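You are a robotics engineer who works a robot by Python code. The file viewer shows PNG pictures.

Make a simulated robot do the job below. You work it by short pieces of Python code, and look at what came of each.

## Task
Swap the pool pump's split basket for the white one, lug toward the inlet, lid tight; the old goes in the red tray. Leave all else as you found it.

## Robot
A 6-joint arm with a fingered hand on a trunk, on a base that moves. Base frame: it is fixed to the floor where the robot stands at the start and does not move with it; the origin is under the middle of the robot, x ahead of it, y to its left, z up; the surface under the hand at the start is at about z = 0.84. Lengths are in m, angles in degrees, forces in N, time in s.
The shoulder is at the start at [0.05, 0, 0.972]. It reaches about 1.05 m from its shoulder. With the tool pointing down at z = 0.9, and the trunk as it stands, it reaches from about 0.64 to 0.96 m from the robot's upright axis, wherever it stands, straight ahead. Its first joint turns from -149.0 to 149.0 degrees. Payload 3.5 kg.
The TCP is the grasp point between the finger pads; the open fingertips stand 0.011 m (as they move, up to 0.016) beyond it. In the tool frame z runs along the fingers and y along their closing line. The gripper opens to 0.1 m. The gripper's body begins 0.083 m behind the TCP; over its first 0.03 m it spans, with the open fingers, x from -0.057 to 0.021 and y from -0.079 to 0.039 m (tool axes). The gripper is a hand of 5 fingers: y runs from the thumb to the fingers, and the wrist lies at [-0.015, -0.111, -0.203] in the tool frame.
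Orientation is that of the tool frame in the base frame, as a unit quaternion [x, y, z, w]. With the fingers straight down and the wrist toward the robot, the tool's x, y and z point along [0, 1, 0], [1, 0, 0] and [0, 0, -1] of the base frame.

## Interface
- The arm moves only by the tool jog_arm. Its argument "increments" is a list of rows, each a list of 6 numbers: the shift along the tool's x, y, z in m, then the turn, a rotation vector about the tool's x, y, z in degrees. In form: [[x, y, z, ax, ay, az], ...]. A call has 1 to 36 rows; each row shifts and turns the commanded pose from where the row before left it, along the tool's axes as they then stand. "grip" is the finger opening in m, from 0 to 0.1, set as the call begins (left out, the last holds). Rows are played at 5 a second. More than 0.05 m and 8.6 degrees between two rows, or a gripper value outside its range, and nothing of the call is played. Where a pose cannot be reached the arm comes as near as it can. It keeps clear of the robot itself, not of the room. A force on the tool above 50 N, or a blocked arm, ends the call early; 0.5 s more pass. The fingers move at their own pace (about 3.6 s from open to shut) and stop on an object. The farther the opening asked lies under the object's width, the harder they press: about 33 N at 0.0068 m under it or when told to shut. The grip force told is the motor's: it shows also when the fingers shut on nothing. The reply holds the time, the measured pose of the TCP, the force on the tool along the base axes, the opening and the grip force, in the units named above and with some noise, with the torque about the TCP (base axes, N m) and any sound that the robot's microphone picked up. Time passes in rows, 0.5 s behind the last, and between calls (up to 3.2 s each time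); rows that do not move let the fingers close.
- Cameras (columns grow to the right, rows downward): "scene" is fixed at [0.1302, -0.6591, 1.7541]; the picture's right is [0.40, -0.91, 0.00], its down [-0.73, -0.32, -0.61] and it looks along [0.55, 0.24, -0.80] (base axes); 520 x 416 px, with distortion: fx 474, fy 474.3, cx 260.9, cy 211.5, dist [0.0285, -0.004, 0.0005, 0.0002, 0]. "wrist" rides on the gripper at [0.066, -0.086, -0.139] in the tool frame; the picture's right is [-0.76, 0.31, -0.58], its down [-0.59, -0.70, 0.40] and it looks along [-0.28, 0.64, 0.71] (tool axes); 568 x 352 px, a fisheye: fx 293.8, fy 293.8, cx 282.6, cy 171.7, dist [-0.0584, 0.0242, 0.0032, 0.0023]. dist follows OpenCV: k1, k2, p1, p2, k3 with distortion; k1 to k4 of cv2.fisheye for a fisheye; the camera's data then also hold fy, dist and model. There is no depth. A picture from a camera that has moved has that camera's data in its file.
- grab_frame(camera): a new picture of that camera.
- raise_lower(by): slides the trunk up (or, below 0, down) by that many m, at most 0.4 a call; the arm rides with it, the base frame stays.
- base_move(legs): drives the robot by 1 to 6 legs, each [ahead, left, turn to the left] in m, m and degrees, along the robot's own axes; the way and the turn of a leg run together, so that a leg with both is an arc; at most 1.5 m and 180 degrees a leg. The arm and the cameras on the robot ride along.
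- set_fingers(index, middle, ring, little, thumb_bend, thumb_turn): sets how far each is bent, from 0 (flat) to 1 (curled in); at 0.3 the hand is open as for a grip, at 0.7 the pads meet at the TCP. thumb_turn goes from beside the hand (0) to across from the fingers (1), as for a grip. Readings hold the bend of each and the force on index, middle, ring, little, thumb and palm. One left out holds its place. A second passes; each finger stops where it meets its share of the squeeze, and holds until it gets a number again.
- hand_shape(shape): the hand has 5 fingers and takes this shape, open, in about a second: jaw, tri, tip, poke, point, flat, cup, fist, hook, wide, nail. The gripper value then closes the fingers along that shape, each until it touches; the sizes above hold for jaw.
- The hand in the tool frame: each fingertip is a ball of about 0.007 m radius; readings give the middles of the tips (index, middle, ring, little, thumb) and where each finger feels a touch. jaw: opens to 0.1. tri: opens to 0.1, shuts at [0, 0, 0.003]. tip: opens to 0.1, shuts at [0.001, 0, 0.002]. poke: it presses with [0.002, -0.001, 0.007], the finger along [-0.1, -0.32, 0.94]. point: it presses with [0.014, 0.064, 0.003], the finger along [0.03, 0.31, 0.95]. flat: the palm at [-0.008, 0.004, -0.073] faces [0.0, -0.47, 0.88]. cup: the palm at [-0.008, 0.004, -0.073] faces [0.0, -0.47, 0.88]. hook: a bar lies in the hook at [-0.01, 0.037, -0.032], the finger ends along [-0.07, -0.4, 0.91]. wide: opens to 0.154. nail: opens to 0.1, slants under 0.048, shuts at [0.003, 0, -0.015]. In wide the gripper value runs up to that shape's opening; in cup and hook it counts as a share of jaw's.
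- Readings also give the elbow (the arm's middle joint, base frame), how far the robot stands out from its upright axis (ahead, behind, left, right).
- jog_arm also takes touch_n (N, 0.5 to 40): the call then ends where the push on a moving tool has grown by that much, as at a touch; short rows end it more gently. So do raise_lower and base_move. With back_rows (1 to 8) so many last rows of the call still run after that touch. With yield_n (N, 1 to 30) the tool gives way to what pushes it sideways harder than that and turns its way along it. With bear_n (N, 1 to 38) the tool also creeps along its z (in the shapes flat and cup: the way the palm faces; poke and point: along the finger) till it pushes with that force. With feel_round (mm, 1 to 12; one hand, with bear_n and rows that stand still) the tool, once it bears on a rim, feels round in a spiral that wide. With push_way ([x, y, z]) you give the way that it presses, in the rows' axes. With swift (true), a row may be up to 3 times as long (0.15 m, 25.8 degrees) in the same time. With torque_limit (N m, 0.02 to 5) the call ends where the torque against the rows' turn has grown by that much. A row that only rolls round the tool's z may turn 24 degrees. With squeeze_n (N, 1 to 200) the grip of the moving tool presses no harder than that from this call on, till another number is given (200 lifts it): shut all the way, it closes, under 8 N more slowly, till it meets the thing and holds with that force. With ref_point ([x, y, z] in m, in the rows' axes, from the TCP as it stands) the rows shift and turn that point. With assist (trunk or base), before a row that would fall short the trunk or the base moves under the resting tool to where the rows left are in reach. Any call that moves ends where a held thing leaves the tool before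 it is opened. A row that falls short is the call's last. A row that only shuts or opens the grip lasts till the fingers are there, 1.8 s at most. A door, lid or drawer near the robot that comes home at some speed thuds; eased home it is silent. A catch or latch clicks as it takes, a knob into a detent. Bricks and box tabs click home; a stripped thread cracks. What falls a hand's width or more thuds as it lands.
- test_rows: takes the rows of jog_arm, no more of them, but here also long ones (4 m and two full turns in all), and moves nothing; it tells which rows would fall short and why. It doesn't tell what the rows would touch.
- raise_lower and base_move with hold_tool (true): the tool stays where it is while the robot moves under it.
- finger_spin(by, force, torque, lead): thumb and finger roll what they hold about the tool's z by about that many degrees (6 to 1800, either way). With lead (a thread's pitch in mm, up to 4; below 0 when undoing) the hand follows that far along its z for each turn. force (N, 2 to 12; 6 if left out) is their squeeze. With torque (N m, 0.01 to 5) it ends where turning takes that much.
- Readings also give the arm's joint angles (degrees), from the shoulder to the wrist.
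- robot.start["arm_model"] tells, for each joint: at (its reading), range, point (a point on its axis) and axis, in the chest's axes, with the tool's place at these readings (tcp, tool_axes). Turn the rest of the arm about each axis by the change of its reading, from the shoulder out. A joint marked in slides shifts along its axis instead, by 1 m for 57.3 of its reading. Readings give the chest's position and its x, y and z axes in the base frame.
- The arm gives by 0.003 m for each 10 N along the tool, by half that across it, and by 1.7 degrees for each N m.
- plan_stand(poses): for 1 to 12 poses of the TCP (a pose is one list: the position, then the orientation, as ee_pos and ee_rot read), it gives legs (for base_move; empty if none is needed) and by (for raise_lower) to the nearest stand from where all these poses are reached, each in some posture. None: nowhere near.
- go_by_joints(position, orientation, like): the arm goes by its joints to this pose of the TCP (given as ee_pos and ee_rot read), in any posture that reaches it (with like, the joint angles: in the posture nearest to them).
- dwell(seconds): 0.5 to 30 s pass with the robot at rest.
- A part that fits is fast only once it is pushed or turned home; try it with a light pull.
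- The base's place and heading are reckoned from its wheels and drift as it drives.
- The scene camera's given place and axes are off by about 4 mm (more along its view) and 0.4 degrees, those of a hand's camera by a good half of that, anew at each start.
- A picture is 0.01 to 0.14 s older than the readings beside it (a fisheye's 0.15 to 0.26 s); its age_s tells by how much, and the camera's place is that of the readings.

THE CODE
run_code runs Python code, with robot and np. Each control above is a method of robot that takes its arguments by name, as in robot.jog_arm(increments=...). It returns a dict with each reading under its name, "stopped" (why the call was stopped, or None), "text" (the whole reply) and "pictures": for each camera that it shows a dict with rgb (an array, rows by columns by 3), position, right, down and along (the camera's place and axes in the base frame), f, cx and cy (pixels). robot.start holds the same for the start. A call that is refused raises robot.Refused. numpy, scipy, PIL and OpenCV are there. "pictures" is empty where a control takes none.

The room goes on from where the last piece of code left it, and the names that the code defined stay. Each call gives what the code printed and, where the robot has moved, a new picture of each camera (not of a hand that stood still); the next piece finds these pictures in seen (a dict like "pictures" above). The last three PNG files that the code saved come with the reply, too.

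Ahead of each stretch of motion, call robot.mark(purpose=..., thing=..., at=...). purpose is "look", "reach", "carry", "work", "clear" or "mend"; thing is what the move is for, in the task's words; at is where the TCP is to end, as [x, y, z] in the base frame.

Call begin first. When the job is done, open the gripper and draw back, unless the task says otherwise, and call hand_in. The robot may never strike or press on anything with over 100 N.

Request:
begin()

```text
The code runs in /workdir/runs/start0.
t: 0.0
ee_pos: [0.7321, 0.1226, 1.0097]
ee_rot: [0.707, 0.707, 0.0, 0.001]
ft_force: [0.1, 0.2, 0.9]
moment: [0.07, 0.03, -0.01]
opening: 0.0999
grasp_force: 0.0
shape: jaw
bend: [0.3, 0.3, 0.3, 0.3, 0.3, 0.98]
finger forces: [0.0, 0.0, 0.0, 0.0, 0.1, 0.0]
fingertips: [[0.0055, 0.0555, -0.0002], [-0.01, 0.0574, 0.0033], [-0.0282, 0.0571, -0.0001], [-0.043, 0.0531, -0.0213], [0.0006, -0.0578, 0.0032]]
joint angles: [-10.6, 112.4, 0.0, 8.5, -6.5, -76.0, 10.1]
elbow: [0.5302, 0.0899, 1.1728]
trunk travel left (down, up): [-0.467, 0.243]
robot x, y, heading: [0.0045, -0.002, -0.2]
stands out: [0.803, 0.31, 0.31, 0.31]
chest position: [-0.0007, 0.0006, 0.9713]
chest axes: [[1.0, 0.0, 0.0006], [0.0, 1.0, -0.0009], [-0.0006, 0.0009, 1.0]]
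at 0 s; pictures: scene, wrist
```

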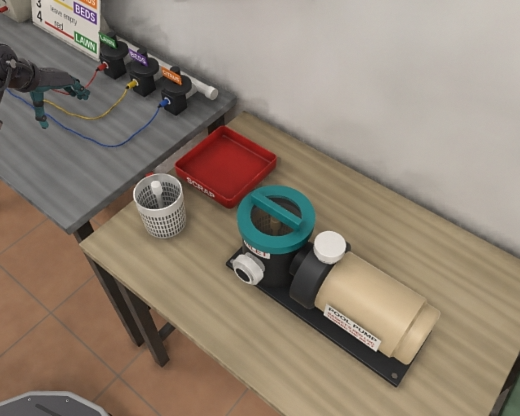

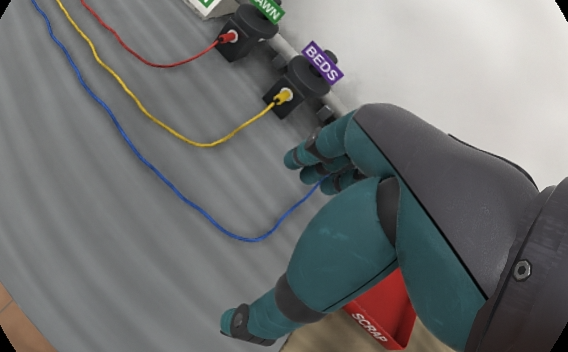

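```python
from PIL import Image
import cv2, json
s=robot.start
print({k:v for k,v in s.items() if k not in('pictures','text')})
for c,p in s['pictures'].items():
    print(c,{k:v for k,v in p.items() if k!='rgb'})
im=Image.fromarray(s['pictures']['scene']['rgb'])
im.crop((120,110,360,310)).resize((1200,1000),Image.LANCZOS).save('a.png')
im.resize((1300,1040),Image.LANCZOS).save('b.png')
```

```text
{'stopped': None, 't': 0.0, 'ee_pos': [0.7321, 0.1226, 1.0097], 'ee_rot': [0.707, 0.707, 0.0, 0.001], 'ft_force': [0.1, 0.2, 0.9], 'moment': [0.07, 0.03, -0.01], 'opening': 0.0999, 'grasp_force': 0.0, 'shape': 'jaw', 'bend': [0.3, 0.3, 0.3, 0.3, 0.3, 0.98], 'finger forces': [0.0, 0.0, 0.0, 0.0, 0.1, 0.0], 'fingertips': [[0.0055, 0.0555, -0.0002], [-0.01, 0.0574, 0.0033], [-0.0282, 0.0571, -0.0001], [-0.043, 0.0531, -0.0213], [0.0006, -0.0578, 0.0032]], 'joint angles': [-10.6, 112.4, 0.0, 8.5, -6.5, -76.0, 10.1], 'elbow': [0.5302, 0.0899, 1.1728], 'trunk travel left (down, up)': [-0.467, 0.243], 'robot x, y, heading': [0.0045, -0.002, -0.2], 'stands out': [0.803, 0.31, 0.31, 0.31], 'chest position': [-0.0007, 0.0006, 0.9713], 'chest axes': [[1.0, 0.0, 0.0006], [0.0, 1.0, -0.0009], [-0.0006, 0.0009, 1.0]], 'arm_model': {'at': [-10.59, 112.39, 0.0, 8.54, -6.54, -75.96, 10.08], 'range': [[-147.0, 147.0], [38.0, 138.0], [0.0, 0.0], [0.0, 19.0], [-164.0, 164.0], [-115.0, 115.0], [-172.0, 172.0]], 'point': [[0.0505, -0.0007, -0.1297], [0.0505, -0.0009, 0.0003], [0.3778, 0.0602, 0.1373], [0.5315, 0.0888, 0.2016], [0.5315, 0.0888, 0.2016], [0.6224, 0.1058, 0.2397], [0.6615, 0.1059, 0.1877]], 'axis': [[-0.0006, 0.0009, -1.0], [0.1838, -0.983, -0.001], [0.0, 0.0, 0.0], [0.9091, 0.1696, 0.3806], [0.9091, 0.1696, 0.3806], [0.14, -0.9846, 0.1044], [0.6013, 0.0008, -0.799]], 'slides': [False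, False, False, True, False, False, False], 'tcp': [0.7335, 0.121, 0.0367], 'tool_axes': [[-0.0001, 1.0, 0.0009], [1.0, 0.0001, -0.0006], [-0.0006, 0.0009, -1.0]]}}
scene {'position': array([ 0.1302, -0.6591,  1.7541]), 'right': array([ 0.4043, -0.9146,  0.    ]), 'down': array([-0.7276, -0.3217, -0.6059]), 'along': array([ 0.5542,  0.245 , -0.7955]), 'f': 474.0, 'cx': 260.9, 'cy': 211.5, 'fy': 474.3, 'dist': array([ 0.0285, -0.004 ,  0.0005,  0.0002,  0.    ]), 'model': 'radial', 'age_s': 0.069}
wrist {'position': array([0.6447, 0.1887, 1.1469]), 'right': array([ 0.306 , -0.7556,  0.5791]), 'down': array([-0.7036, -0.5892, -0.3972]), 'along': array([ 0.6414, -0.2859, -0.712 ]), 'f': 293.8, 'cx': 282.6, 'cy': 171.7, 'fy': 293.8, 'dist': array([-0.0584,  0.0242,  0.0032,  0.0023]), 'model': 'fisheye', 'age_s': 0.169}
at 0 s; pictures: a.png, b.png
```

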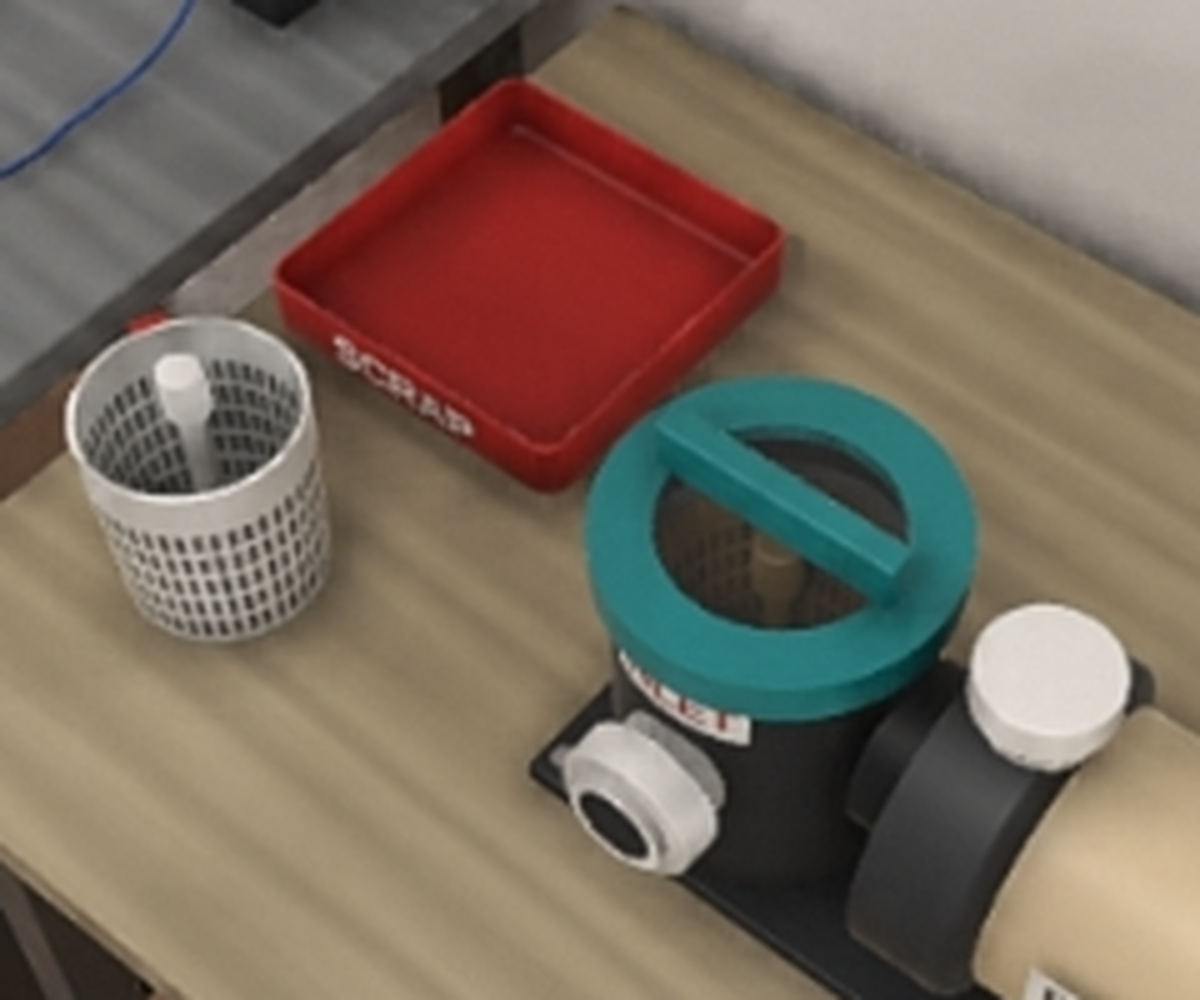

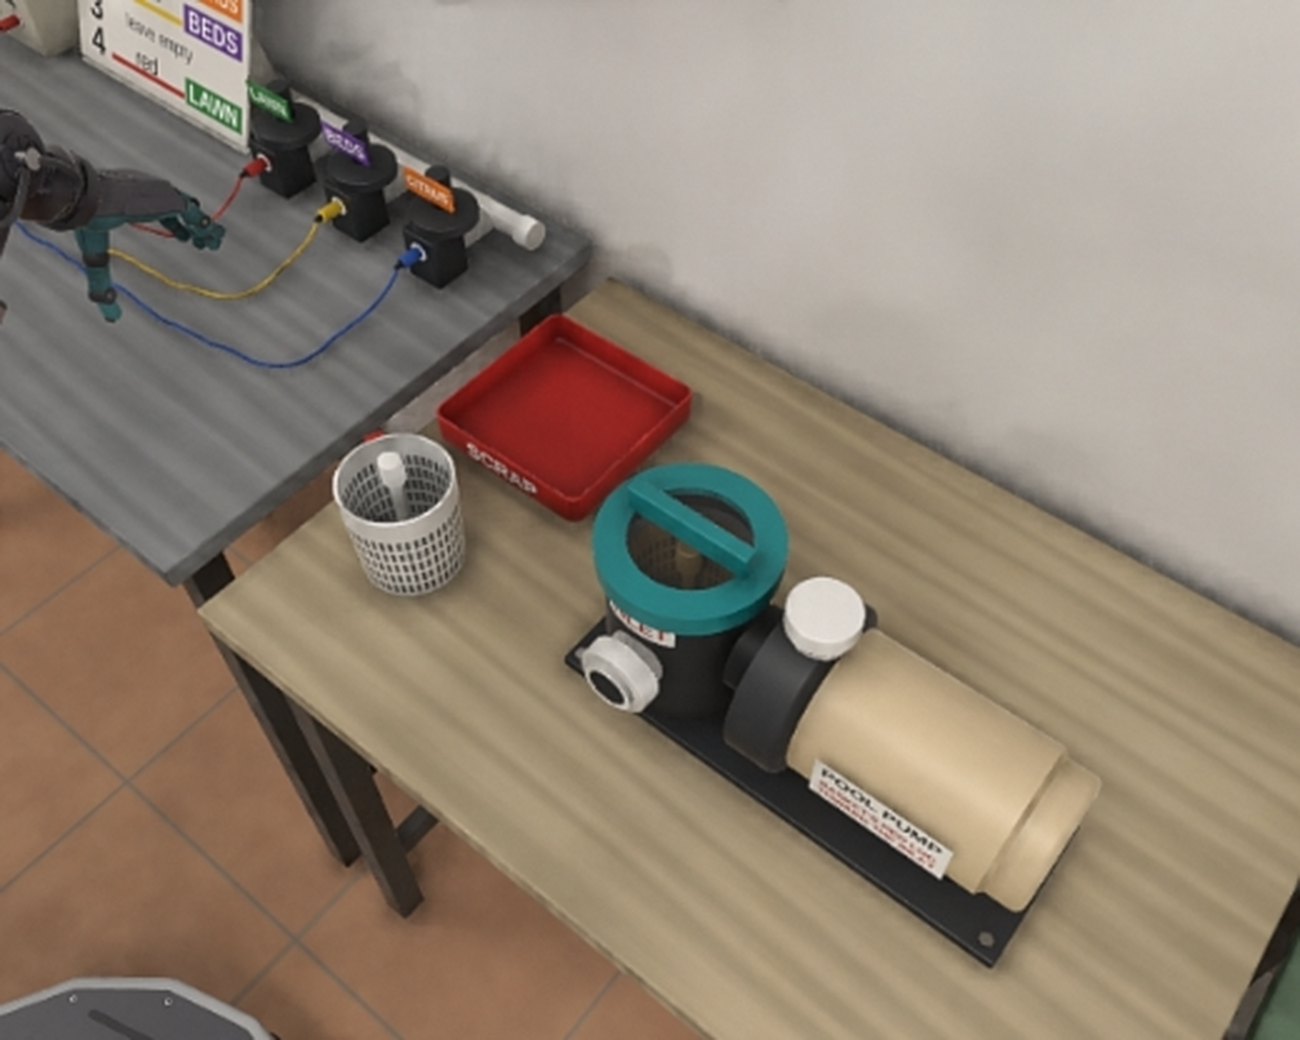

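```python
from scipy.spatial.transform import Rotation as Rot
def avg(cam,n=8):
    fr=[robot.grab_frame(camera=cam)['pictures'][cam] for _ in range(n)]
    p=dict(fr[-1]); p['rgb']=np.mean([f['rgb'].astype(float) for f in fr],0)
    return p
def crop(p,box,sc,name,gam=1.0,grid=True):
    a=np.clip(p['rgb'] if isinstance(p,dict) else p,0,255).astype(float)
    a=(255*(a/255)**gam).astype(np.uint8)
    x0,y0,x1,y1=box
    b=cv2.resize(a[y0:y1,x0:x1],None,fx=sc,fy=sc,interpolation=cv2.INTER_CUBIC)
    if grid:
        st=10 if sc>=5 else 20
        for x in range((x0//st+1)*st,x1,st):
            X=int((x-x0+.5)*sc); cv2.line(b,(X,0),(X,8),(255,255,0),1); cv2.putText(b,str(x),(X-12,20),0,.4,(255,255,0),1)
        for y in range((y0//st+1)*st,y1,st):
            Y=int((y-y0+.5)*sc); cv2.line(b,(0,Y),(8,Y),(255,255,0),1); cv2.putText(b,str(y),(10,Y+4),0,.4,(255,255,0),1)
    if name: Image.fromarray(b).save(name)
    return b
S0=avg('scene',12)
r=robot.grab_frame(camera='scene'); print(r['text'])
crop(S0,(220,175,330,295),9,'a.png',0.8)
crop(S0,(125,160,205,245),12,'b.png',0.9)
crop(S0,(310,290,400,360),12,'c.png',1)
```

```text
taken
at 0 s; pictures: a.png, b.png, c.png
```

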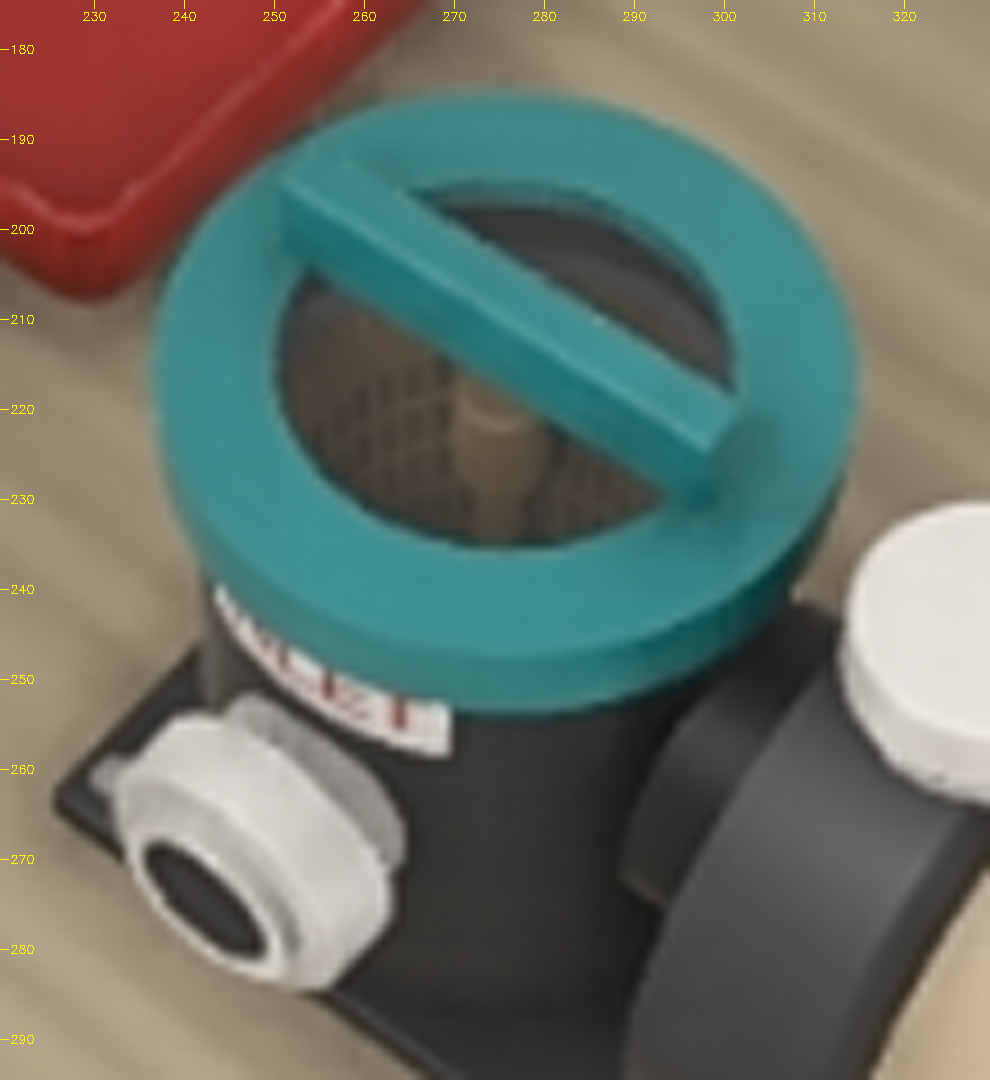

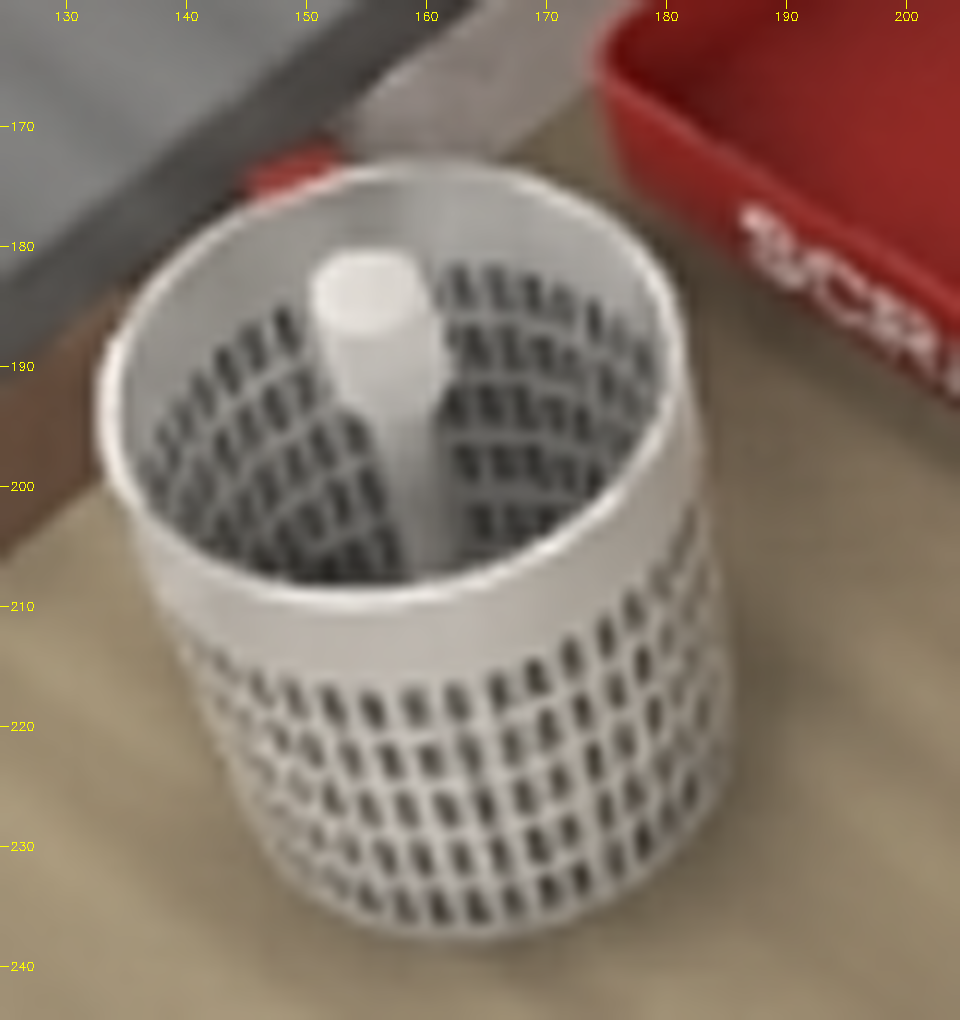

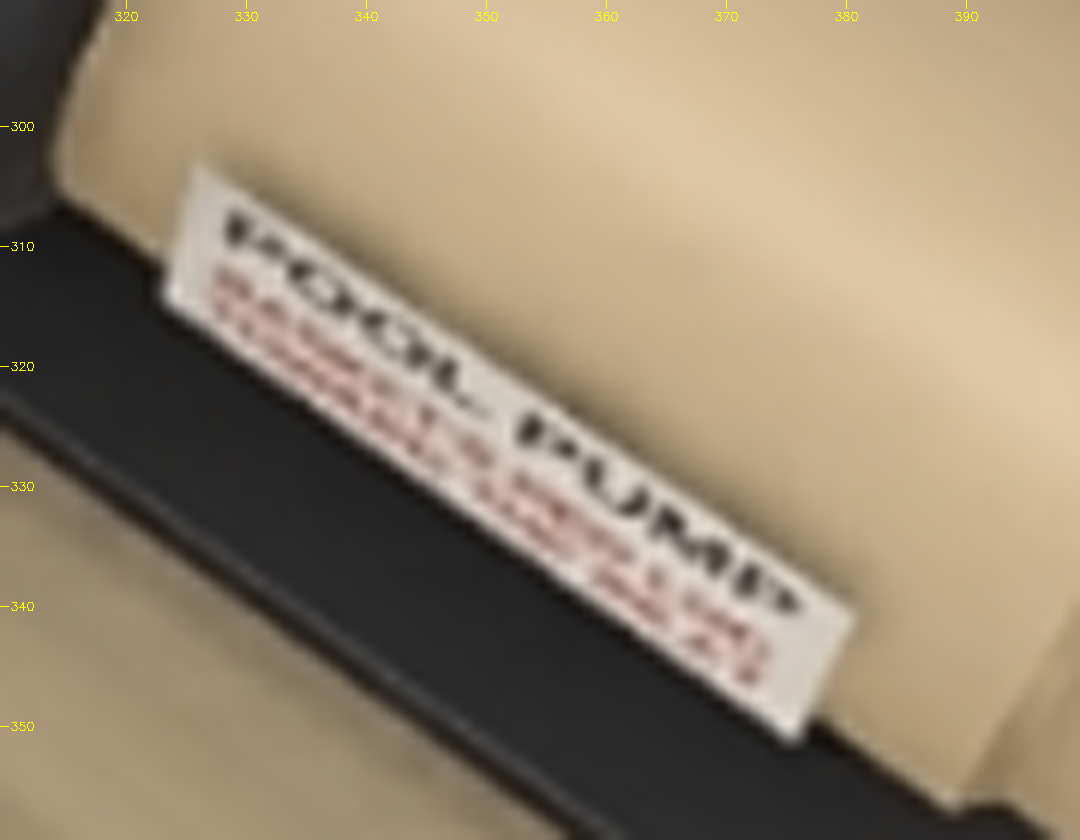

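```python
def Kof(p): return np.array([[p['f'],0,p['cx']],[0,p['fy'],p['cy']],[0,0,1.]])
def Rof(p): return np.array([p['right'],p['down'],p['along']]).T
def ray(p,uv):
    uv=np.array(uv,float).reshape(-1,1,2)
    if p['model']=='fisheye': n=cv2.fisheye.undistortPoints(uv,Kof(p),np.array(p['dist'],float))
    else: n=cv2.undistortPoints(uv,Kof(p),np.array(p['dist'],float))
    n=n.reshape(-1,2); d=np.c_[n,np.ones(len(n))]@Rof(p).T
    d/=np.linalg.norm(d,axis=1)[:,None]
    return d[0] if len(d)==1 else d
def onz(p,uv,z):
    d=np.atleast_2d(ray(p,uv)); o=np.array(p['position']); P=o+d*((z-o[2])/d[:,2])[:,None]
    return P[0] if len(P)==1 else P
def proj(p,P):
    P=np.array(P,float).reshape(-1,3); c=((P-p['position'])@Rof(p)).reshape(-1,1,3)
    if p['model']=='fisheye': u=cv2.fisheye.projectPoints(c,np.zeros(3),np.zeros(3),Kof(p),np.array(p['dist'],float))[0]
    else: u=cv2.projectPoints(c,np.zeros(3),np.zeros(3),Kof(p),np.array(p['dist'],float))[0]
    u=u.reshape(-1,2); return u[0] if len(u)==1 else u
def tri(obs):
    A=np.zeros((3,3));b=np.zeros(3)
    for p,uv in obs:
        d=ray(p,uv);M=np.eye(3)-np.outer(d,d);A+=M;b+=M@p['position']
    X=np.linalg.solve(A,b)
    return X,[np.round(proj(p,X)-uv,1) for p,uv in obs]
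np.set_printoptions(precision=4,suppress=True,linewidth=160)
W0=avg('wrist',8)
crop(W0,(320,260,440,352),9,'a.png',0.8)
crop(S0,(165,115,285,215),9,'b.png',0.8)
crop(S0,(50,200,200,380),6,'c.png',0.6)
```

```text
at 0 s; pictures: a.png, b.png, c.png
```

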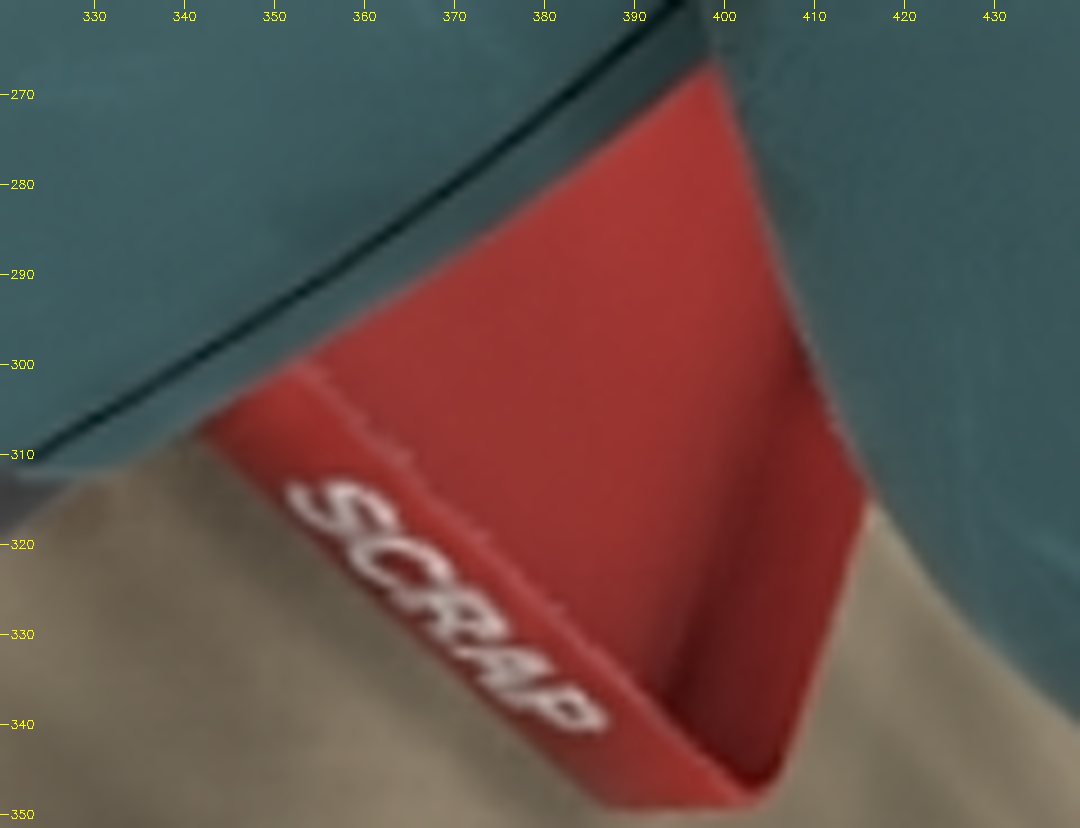

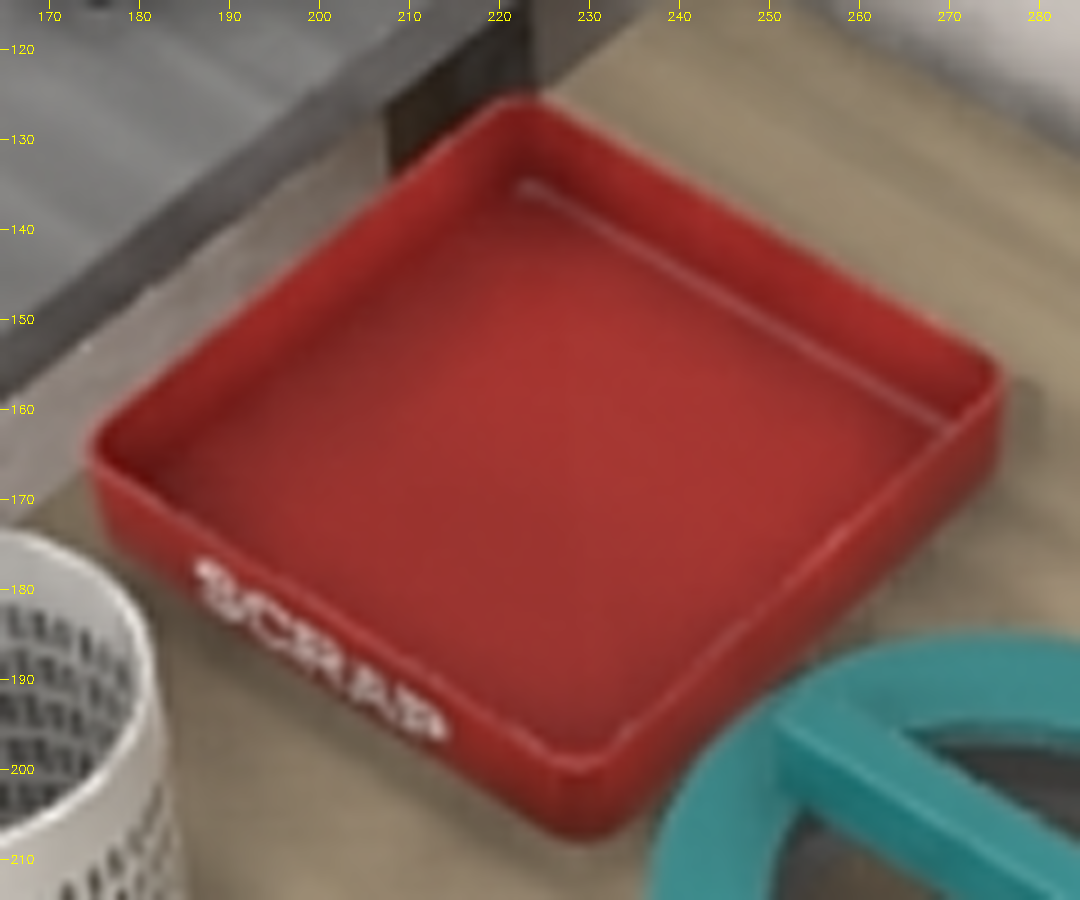

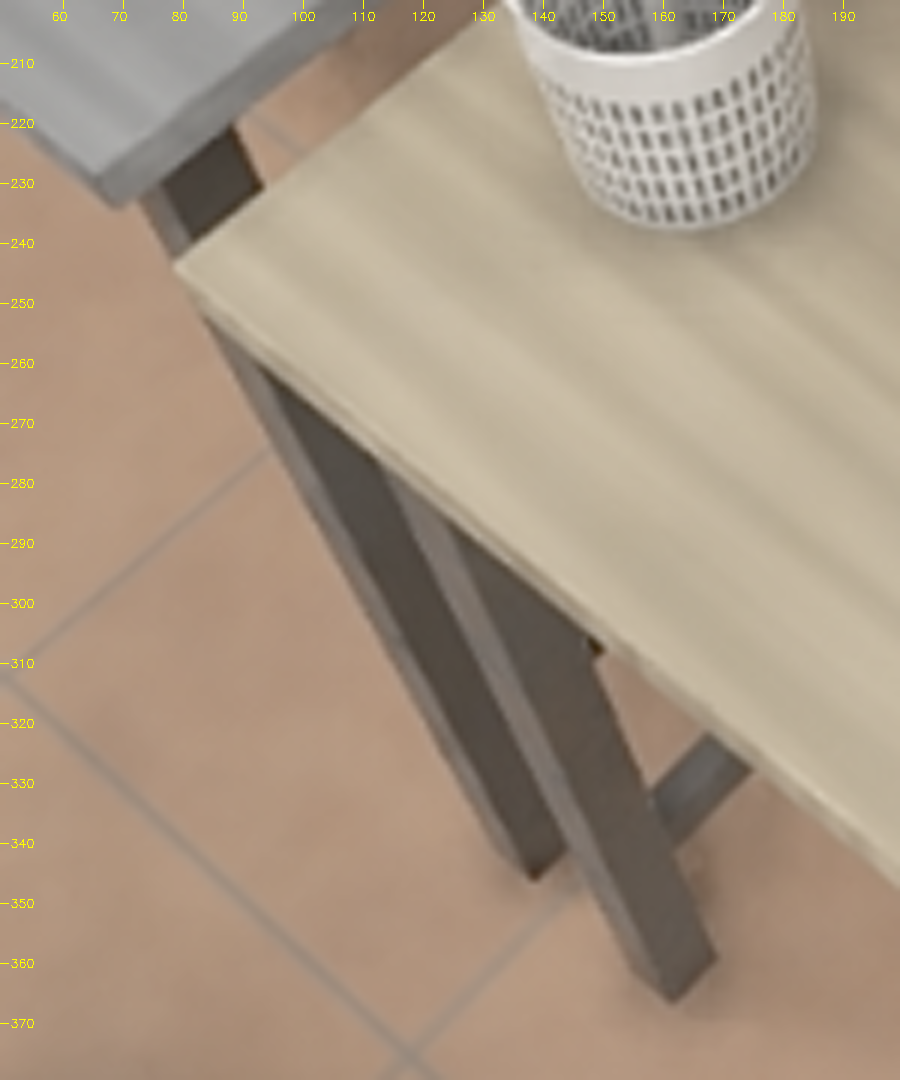

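```python
print(tri([(S0,(228.8,199.6)),(W0,(404,348))]))
print(tri([(S0,(200,187.2)),(W0,(369,327.5))]))
from scipy.optimize import least_squares
def fitc(p,pts,z):
    P=onz(p,pts,z)[:,:2]
    r=least_squares(lambda v:np.linalg.norm(P-v[:2],axis=1)-v[2],[*P.mean(0),0.05])
    return r.x,np.abs(r.fun).max()
def c2p(pts,box,sc): return np.array(pts,float)/sc-.5+np.array(box[:2])
lid_top=c2p([(150,380),(185,262),(300,142),(500,91),(700,142),(820,250),(860,370),(815,510),(690,618),(510,657),(330,620),(200,518)],(220,175),9)
lid_bot=c2p([(500,713),(620,700),(720,660),(380,693),(290,650)],(220,175),9)
b_top=c2p([(98,410),(135,300),(250,205),(440,157),(600,203),(685,330),(650,470),(540,566),(360,607),(200,570),(120,500)],(125,160),12)
b_bot=c2p([(280,875),(360,925),(470,940),(600,910),(690,840),(730,770)],(125,160),12)
for z in (0.72,0.74,0.76,0.78,0.8):
    print(z,fitc(S0,b_bot,z),onz(S0,[(78.5,243.5),(244,111)],z).ravel())
for z in np.arange(.82,.98,.02):
    print(round(z,2),fitc(S0,b_top,z),fitc(S0,lid_top,z))
print(onz(S0,[(161.5,366.5),(169,359),(155,361),(138.5,346)],0))
```

```text
(array([ 0.7604, -0.2929,  0.8464]), [array([-0.6,  1.1]), array([ 1.1, -1.3])])
(array([ 0.7798, -0.1997,  0.8264]), [array([-0.8,  1.4]), array([ 1.6, -1.9])])
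0.72 (array([ 0.7177, -0.117 ,  0.0562]), np.float64(0.00041102168371796866)) [ 0.5636  0.0507  0.72    1.2055 -0.1234  0.72  ]
0.74 (array([ 0.7063, -0.1274,  0.0551]), np.float64(0.00040307232256608233)) [ 0.5552  0.037   0.74    1.1847 -0.1337  0.74  ]
0.76 (array([ 0.695 , -0.1379,  0.054 ]), np.float64(0.00039512296178277617)) [ 0.5468  0.0232  0.76    1.1639 -0.1441  0.76  ]
0.78 (array([ 0.6836, -0.1484,  0.053 ]), np.float64(0.00038717360093730446)) [ 0.5384  0.0095  0.78    1.1431 -0.1544  0.78  ]
0.8 (array([ 0.6722, -0.1589,  0.0519]), np.float64(0.0003792242400667764)) [ 0.53   -0.0042  0.8     1.1223 -0.1648  0.8   ]
0.82 (array([ 0.7345, -0.1024,  0.0623]), np.float64(0.0006638064618252545)) (array([ 0.7868, -0.4084,  0.0966]), np.float64(0.001639782485519159))
0.84 (array([ 0.7216, -0.1144,  0.061 ]), np.float64(0.0006495937125172851)) (array([ 0.7727, -0.4138,  0.0945]), np.float64(0.0016046731299843436))
0.86 (array([ 0.7086, -0.1263,  0.0596]), np.float64(0.0006353809629397814)) (array([ 0.7587, -0.4191,  0.0925]), np.float64(0.0015695637739807922))
0.88 (array([ 0.6957, -0.1382,  0.0583]), np.float64(0.0006211682134746044)) (array([ 0.7446, -0.4245,  0.0904]), np.float64(0.001534454418013545))
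0.9 (array([ 0.6828, -0.1501,  0.057 ]), np.float64(0.0006069554640258934)) (array([ 0.7306, -0.4299,  0.0883]), np.float64(0.0014993450620330723))
0.92 (array([ 0.6698, -0.162 ,  0.0556]), np.float64(0.0005927427145177092)) (array([ 0.7165, -0.4352,  0.0863]), np.float64(0.001464235706036987))
0.94 (array([ 0.6569, -0.1739,  0.0543]), np.float64(0.000578529965060387)) (array([ 0.7025, -0.4406,  0.0842]), np.float64(0.0014291263502215767))
0.96 (array([ 0.6439, -0.1859,  0.053 ]), np.float64(0.0005643172156005669)) (array([ 0.6884, -0.446 ,  0.0821]), np.float64(0.0013940169945138164))
0.98 (array([ 0.631 , -0.1978,  0.0516]), np.float64(0.0005501044661770579)) (array([ 0.6743, -0.4513,  0.08  ]), np.float64(0.0013589076384317167))
[[ 0.5421 -0.0736  0.    ]
 [ 0.5776 -0.0846  0.    ]
 [ 0.5501 -0.0406  0.    ]
 [ 0.5745  0.0476  0.    ]]
at 0 s; pictures: none, as the robot has not moved
```

```python
def topview(p,z,xr,yr,res,name=None,gam=0.8,step=0.05):
    xs=np.arange(xr[1],xr[0],-res); ys=np.arange(yr[1],yr[0],-res)
    X,Y=np.meshgrid(xs,ys,indexing='ij')
    P=np.c_[X.ravel(),Y.ravel(),np.full(X.size,z)]
    c=(P-p['position'])@Rof(p); a=c[:,0]/c[:,2]; b=c[:,1]/c[:,2]; r2=a*a+b*b; k=p['dist']
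    if p['model']=='fisheye':
        r=np.sqrt(r2)+1e-12; th=np.arctan(r); f=th*(1+k[0]*th**2+k[1]*th**4+k[2]*th**6+k[3]*th**8)/r; u=a*f; v=b*f
    else:
        f=1+k[0]*r2+k[1]*r2**2; u=a*f+2*k[2]*a*b+k[3]*(r2+2*a*a); v=b*f+k[2]*(r2+2*b*b)+2*k[3]*a*b
    u=u*p['f']+p['cx']; v=v*p['fy']+p['cy']; u[c[:,2]<=0]=-10
    img=(255*(np.clip(p['rgb'],0,255)/255.)**gam).astype(np.uint8)
    o=cv2.remap(img,u.reshape(X.shape).astype(np.float32),v.reshape(X.shape).astype(np.float32),cv2.INTER_CUBIC)
    for x in np.arange(np.ceil(xr[0]/step)*step,xr[1],step):
        i=int((xr[1]-x)/res); cv2.line(o,(0,i),(10,i),(255,255,0),1); cv2.putText(o,'%.2f'%x,(12,i+4),0,.4,(255,255,0),1)
    for y in np.arange(np.ceil(yr[0]/step)*step,yr[1],step):
        j=int((yr[1]-y)/res); cv2.line(o,(j,0),(j,10),(255,255,0),1); cv2.putText(o,'%.2f'%y,(j-20,22),0,.4,(255,255,0),1)
    if name: Image.fromarray(o).save(name)
    return o
topview(S0,0.81,(0.3,1.15),(-1.0,0.1),0.001,'a.png')
bar=c2p([(281,181),(708,452),(742,402),(322,148)],(220,175),9)
B=onz(S0,bar,1.0); print(B, np.degrees(np.arctan2(*(B[1]-B[0])[1::-1])), np.linalg.norm(B[1]-B[0]),np.linalg.norm(B[2]-B[1]),B.mean(0))
print('lug',onz(S0,c2p([(295,168)],(125,160),12),0.92))
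for z in (.93,.94,.95): print(onz(S0,c2p([(367,290)],(125,160),12),z))
AM=robot.start['arm_model']
def fk(q,chest):
    R=np.eye(3);t=np.zeros(3)
    for i in range(7):
        a=np.array(AM['axis'][i]);pt=np.array(AM['point'][i]);d=q[i]-AM['at'][i]
        if not a.any(): continue
        if AM['slides'][i]: t=t+R@(a*d/57.3)
        else:
            Ri=Rot.from_rotvec(a/np.linalg.norm(a)*np.radians(d)).as_matrix()
            t=t+R@(pt-Ri@pt); R=R@Ri
    return R@np.array(AM['tcp'])+t+chest, R@np.array(AM['tool_axes']).T
def Rdown(yaw):
    c,s=np.cos(np.radians(yaw)),np.sin(np.radians(yaw))
    return np.array([[-s,c,0],[c,s,0],[0,0,-1.]]).T
idx=[0,1,3,4,5,6]
def ik(P,R,chest,q0):
    def f(v):
        q=np.zeros(7);q[idx]=v;p,r=fk(q,chest)
        return np.r_[p-P,0.2*Rot.from_matrix(r@R.T).as_rotvec()]
    r=least_squares(f,np.array(q0)[idx]);q=np.zeros(7);q[idx]=r.x;return q
for chest in ([0,0,1.2],[0,-0.22,1.2]):
    print(chest)
    for sg in (1,-1):
        q=AM['at']
        for yaw in range(0,170,15):
            q=ik(np.array([0.674,-0.451,0.995]),Rdown(-20+sg*yaw),np.array(chest),q)
            if yaw>=90 or yaw==0: print(-20+sg*yaw,q.round(1))
```

```text
[[ 0.687  -0.3901  1.    ]
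 [ 0.6553 -0.5067  1.    ]
 [ 0.6709 -0.5087  1.    ]
 [ 0.6997 -0.3946  1.    ]] -105.19123628873037 0.12087440375938295 0.015743734378214715 [ 0.6782 -0.45    1.    ]
lug [ 0.7077 -0.1163  0.92  ]
[ 0.6797 -0.1519  0.93  ]
[ 0.673 -0.158  0.94 ]
[ 0.6663 -0.1642  0.95  ]
[0, 0, 1.2]
-20 [ 39.7  89.9   0.   10.7  14.3 -55.3 -24.2]
70 [  43.    89.9    0.    19.5   34.7 -103.5 -108.9]
85 [  41.8   89.9    0.    20.8   31.1 -111.  -121. ]
100 [  40.3   89.9    0.    21.9   25.7 -117.4 -133.9]
115 [  38.5   89.9    0.    22.6   18.5 -122.5 -148.1]
130 [  36.7   89.9    0.    23.     9.8 -125.7 -163.5]
145 [  34.8   89.9    0.    22.9    0.2 -126.8 -179.7]
-20 [ 39.7  89.9   0.   10.7  14.3 -55.3 -24.2]
-110 [ 27.7  89.9   0.   14.4 -36.8 -85.2  83.9]
-125 [ 27.4  89.9   0.   16.1 -36.8 -94.4  96.2]
-140 [  27.7   89.9    0.    17.7  -34.9 -103.1  108.2]
-155 [  28.5   89.9    0.    19.3  -31.2 -110.8  120.7]
-170 [  29.7   89.9    0.    20.7  -25.7 -117.5  134. ]
-185 [  31.2   89.9    0.    21.8  -18.4 -122.5  148.4]
[0, -0.22, 1.2]
-20 [ 21.9  89.8   0.    4.2   1.4 -52.8  -2.3]
70 [ 29.5  89.9   0.   12.   36.6 -95.6 -97.8]
85 [  28.6   89.9    0.    13.5   34.6 -103.8 -109.3]
100 [  27.1   89.9    0.    14.8   30.9 -111.2 -121.3]
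115 [  25.4   89.9    0.    15.9   25.6 -117.5 -134.1]
130 [  23.4   89.9    0.    16.6   18.6 -122.4 -148. ]
145 [  21.3   89.9    0.    17.    10.1 -125.6 -163.1]
-20 [ 21.9  89.8   0.    4.2   1.4 -52.8  -2.3]
-110 [ 10.5  89.8   0.   10.2 -36.7 -95.5  97.7]
-125 [  10.9   89.8    0.    11.9  -34.5 -104.   109.7]
-140 [  11.9   89.9    0.    13.4  -30.7 -111.6  122.2]
-155 [  13.3   89.9    0.    14.8  -25.  -118.   135.4]
-170 [  15.    89.9    0.    15.8  -17.7 -122.9  149.7]
-185 [  17.    89.9    0.    16.6   -8.9 -125.9  165.1]
at 0 s; pictures: a.png
```

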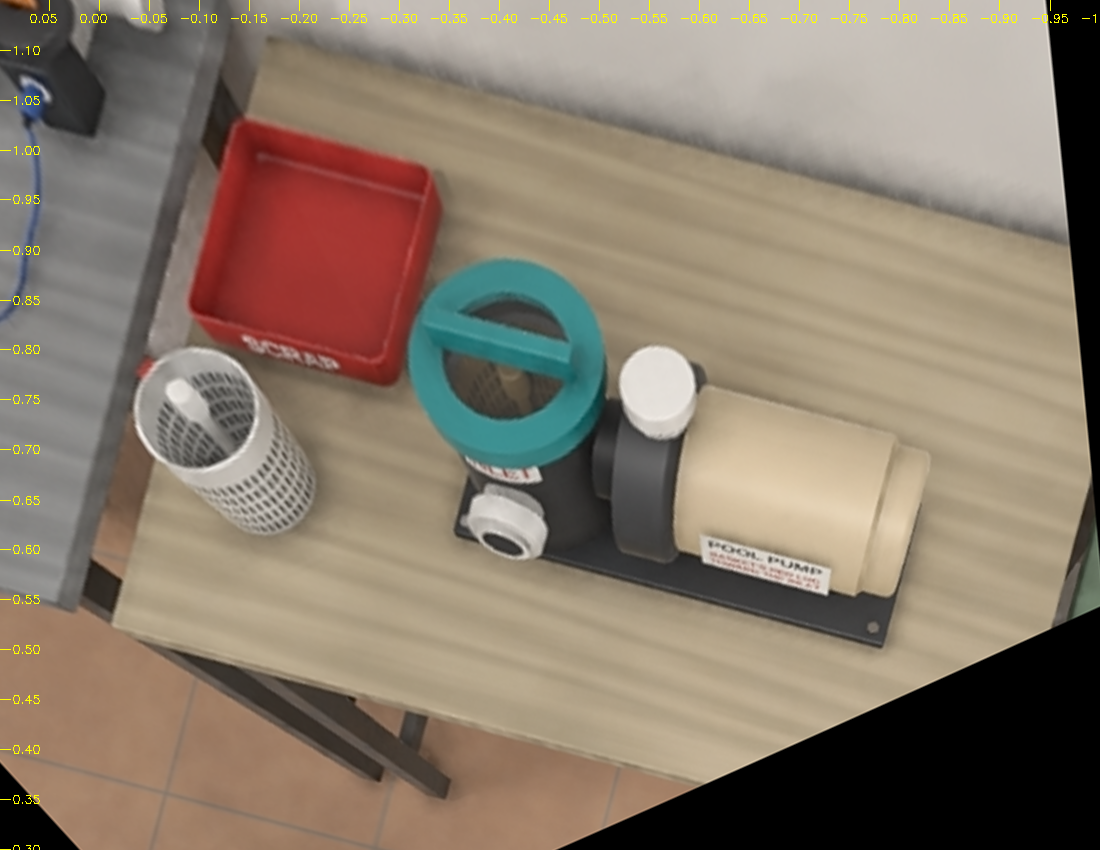

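```python
def show(r):
    print({k:r.get(k) for k in ('stopped','t','ee_pos','ft_force','moment','opening','grasp_force','finger forces','joint angles')})
    R=Rot.from_quat(r['ee_rot']).as_matrix()
    print('yaw %.1f'%np.degrees(np.arctan2(R[1,1],R[0,1])),'z',R[:,2],'base',r['robot x, y, heading'],'chest',r['chest position'])
robot.mark(purpose='reach',thing='pump lid',at=[0.674,-0.451,0.995])
last=robot.raise_lower(by=0.225); show(last)
W1=avg('wrist',6); S1=avg('scene',4)
last=robot.base_move(legs=[[-0.01,-0.24,0]]); show(last)
W2=avg('wrist',6); S2=avg('scene',6)
crop(W1,(0,0,568,352),2,'a.png'); crop(W2,(0,0,568,352),2,'b.png')
```

```text
{'stopped': None, 't': 3.1, 'ee_pos': [0.7328, 0.1228, 1.2324], 'ft_force': [-0.4, 0.2, 0.3], 'moment': [0.01, -0.02, 0.02], 'opening': 0.0999, 'grasp_force': 0.1, 'finger forces': [0.1, 0.0, 0.0, 0.0, 0.0, 0.0], 'joint angles': [-10.6, 112.3, 0.0, 8.5, -6.6, -75.8, 10.1]}
yaw 0.0 z [ 0.0014 -0.0014 -1.    ] base [0.0045, -0.002, -0.2] chest [-0.0004, 0.0013, 1.197]
{'stopped': None, 't': 5.0, 'ee_pos': [0.7215, -0.1126, 1.2329], 'ft_force': [0.1, 0.3, 0.6], 'moment': [0.03, -0.01, 0.02], 'opening': 0.0999, 'grasp_force': 0.0, 'finger forces': [0.1, 0.1, 0.0, 0.1, 0.0, 0.0], 'joint angles': [-10.6, 112.3, 0.0, 8.5, -6.6, -75.9, 10.1]}
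yaw 0.0 z [ 0.0028 -0.0028 -1.    ] base [-0.0127, -0.2391, 0.1] chest [-0.0114, -0.2353, 1.1969]
at 5 s; pictures: scene, wrist, a.png, b.png
```

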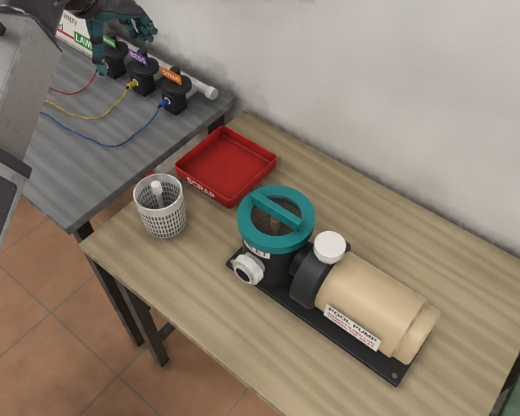

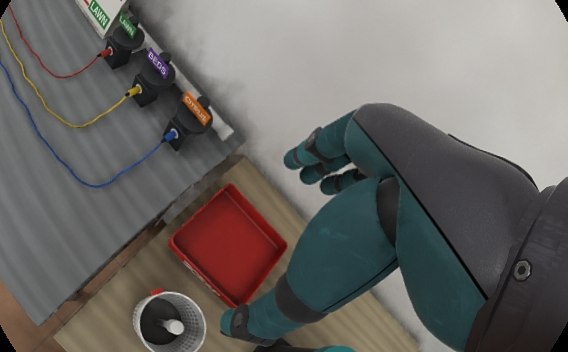

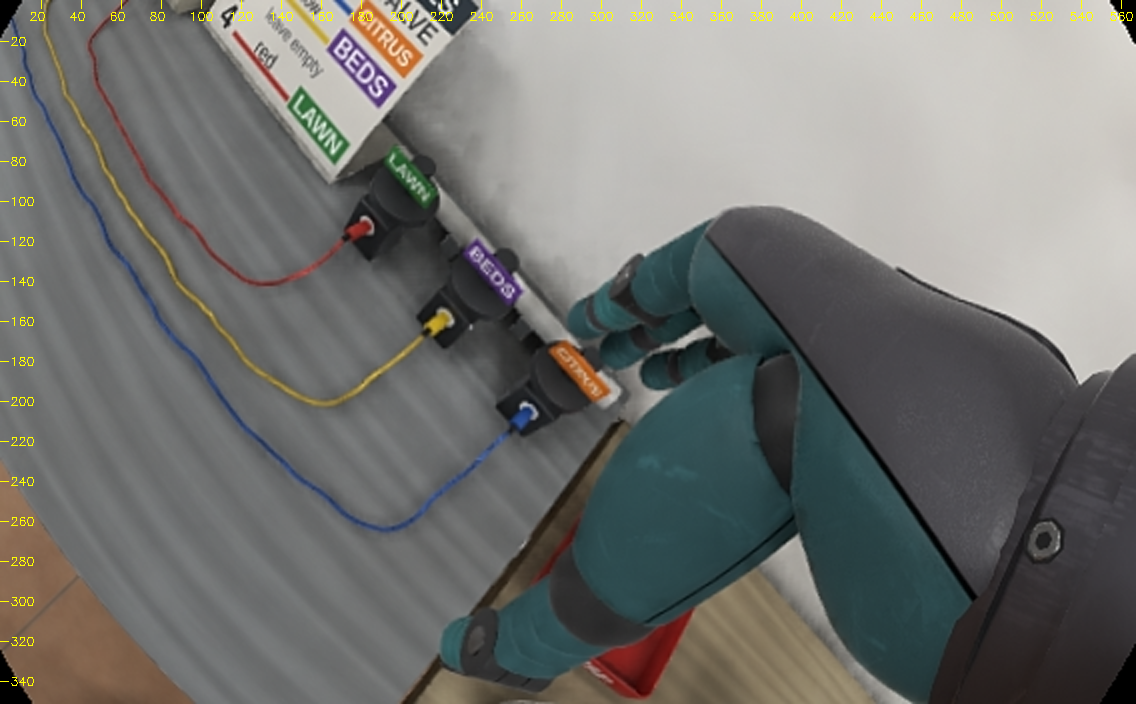

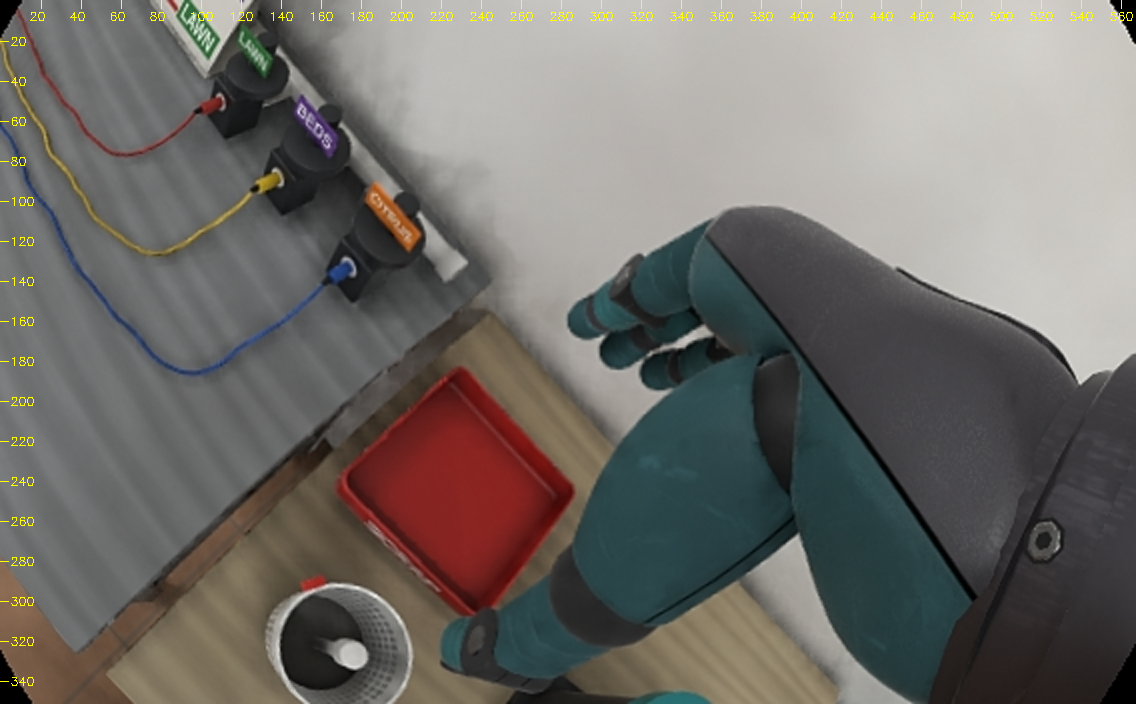

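```python
crop(W2,(125,280,215,352),12,'a.png')
crop(W2,(160,145,300,315),6,'b.png')
print({k:v for k,v in W2.items() if k!='rgb'})
```

```text
{'position': array([ 0.6346, -0.0478,  1.3713]), 'right': array([ 0.3076, -0.756 ,  0.5778]), 'down': array([-0.7027, -0.5899, -0.3976]), 'along': array([ 0.6415, -0.2838, -0.7127]), 'f': 293.8, 'cx': 282.6, 'cy': 171.7, 'fy': 293.8, 'dist': array([-0.0584,  0.0242,  0.0032,  0.0023]), 'model': 'fisheye', 'age_s': 0.16}
at 5 s; pictures: a.png, b.png
```

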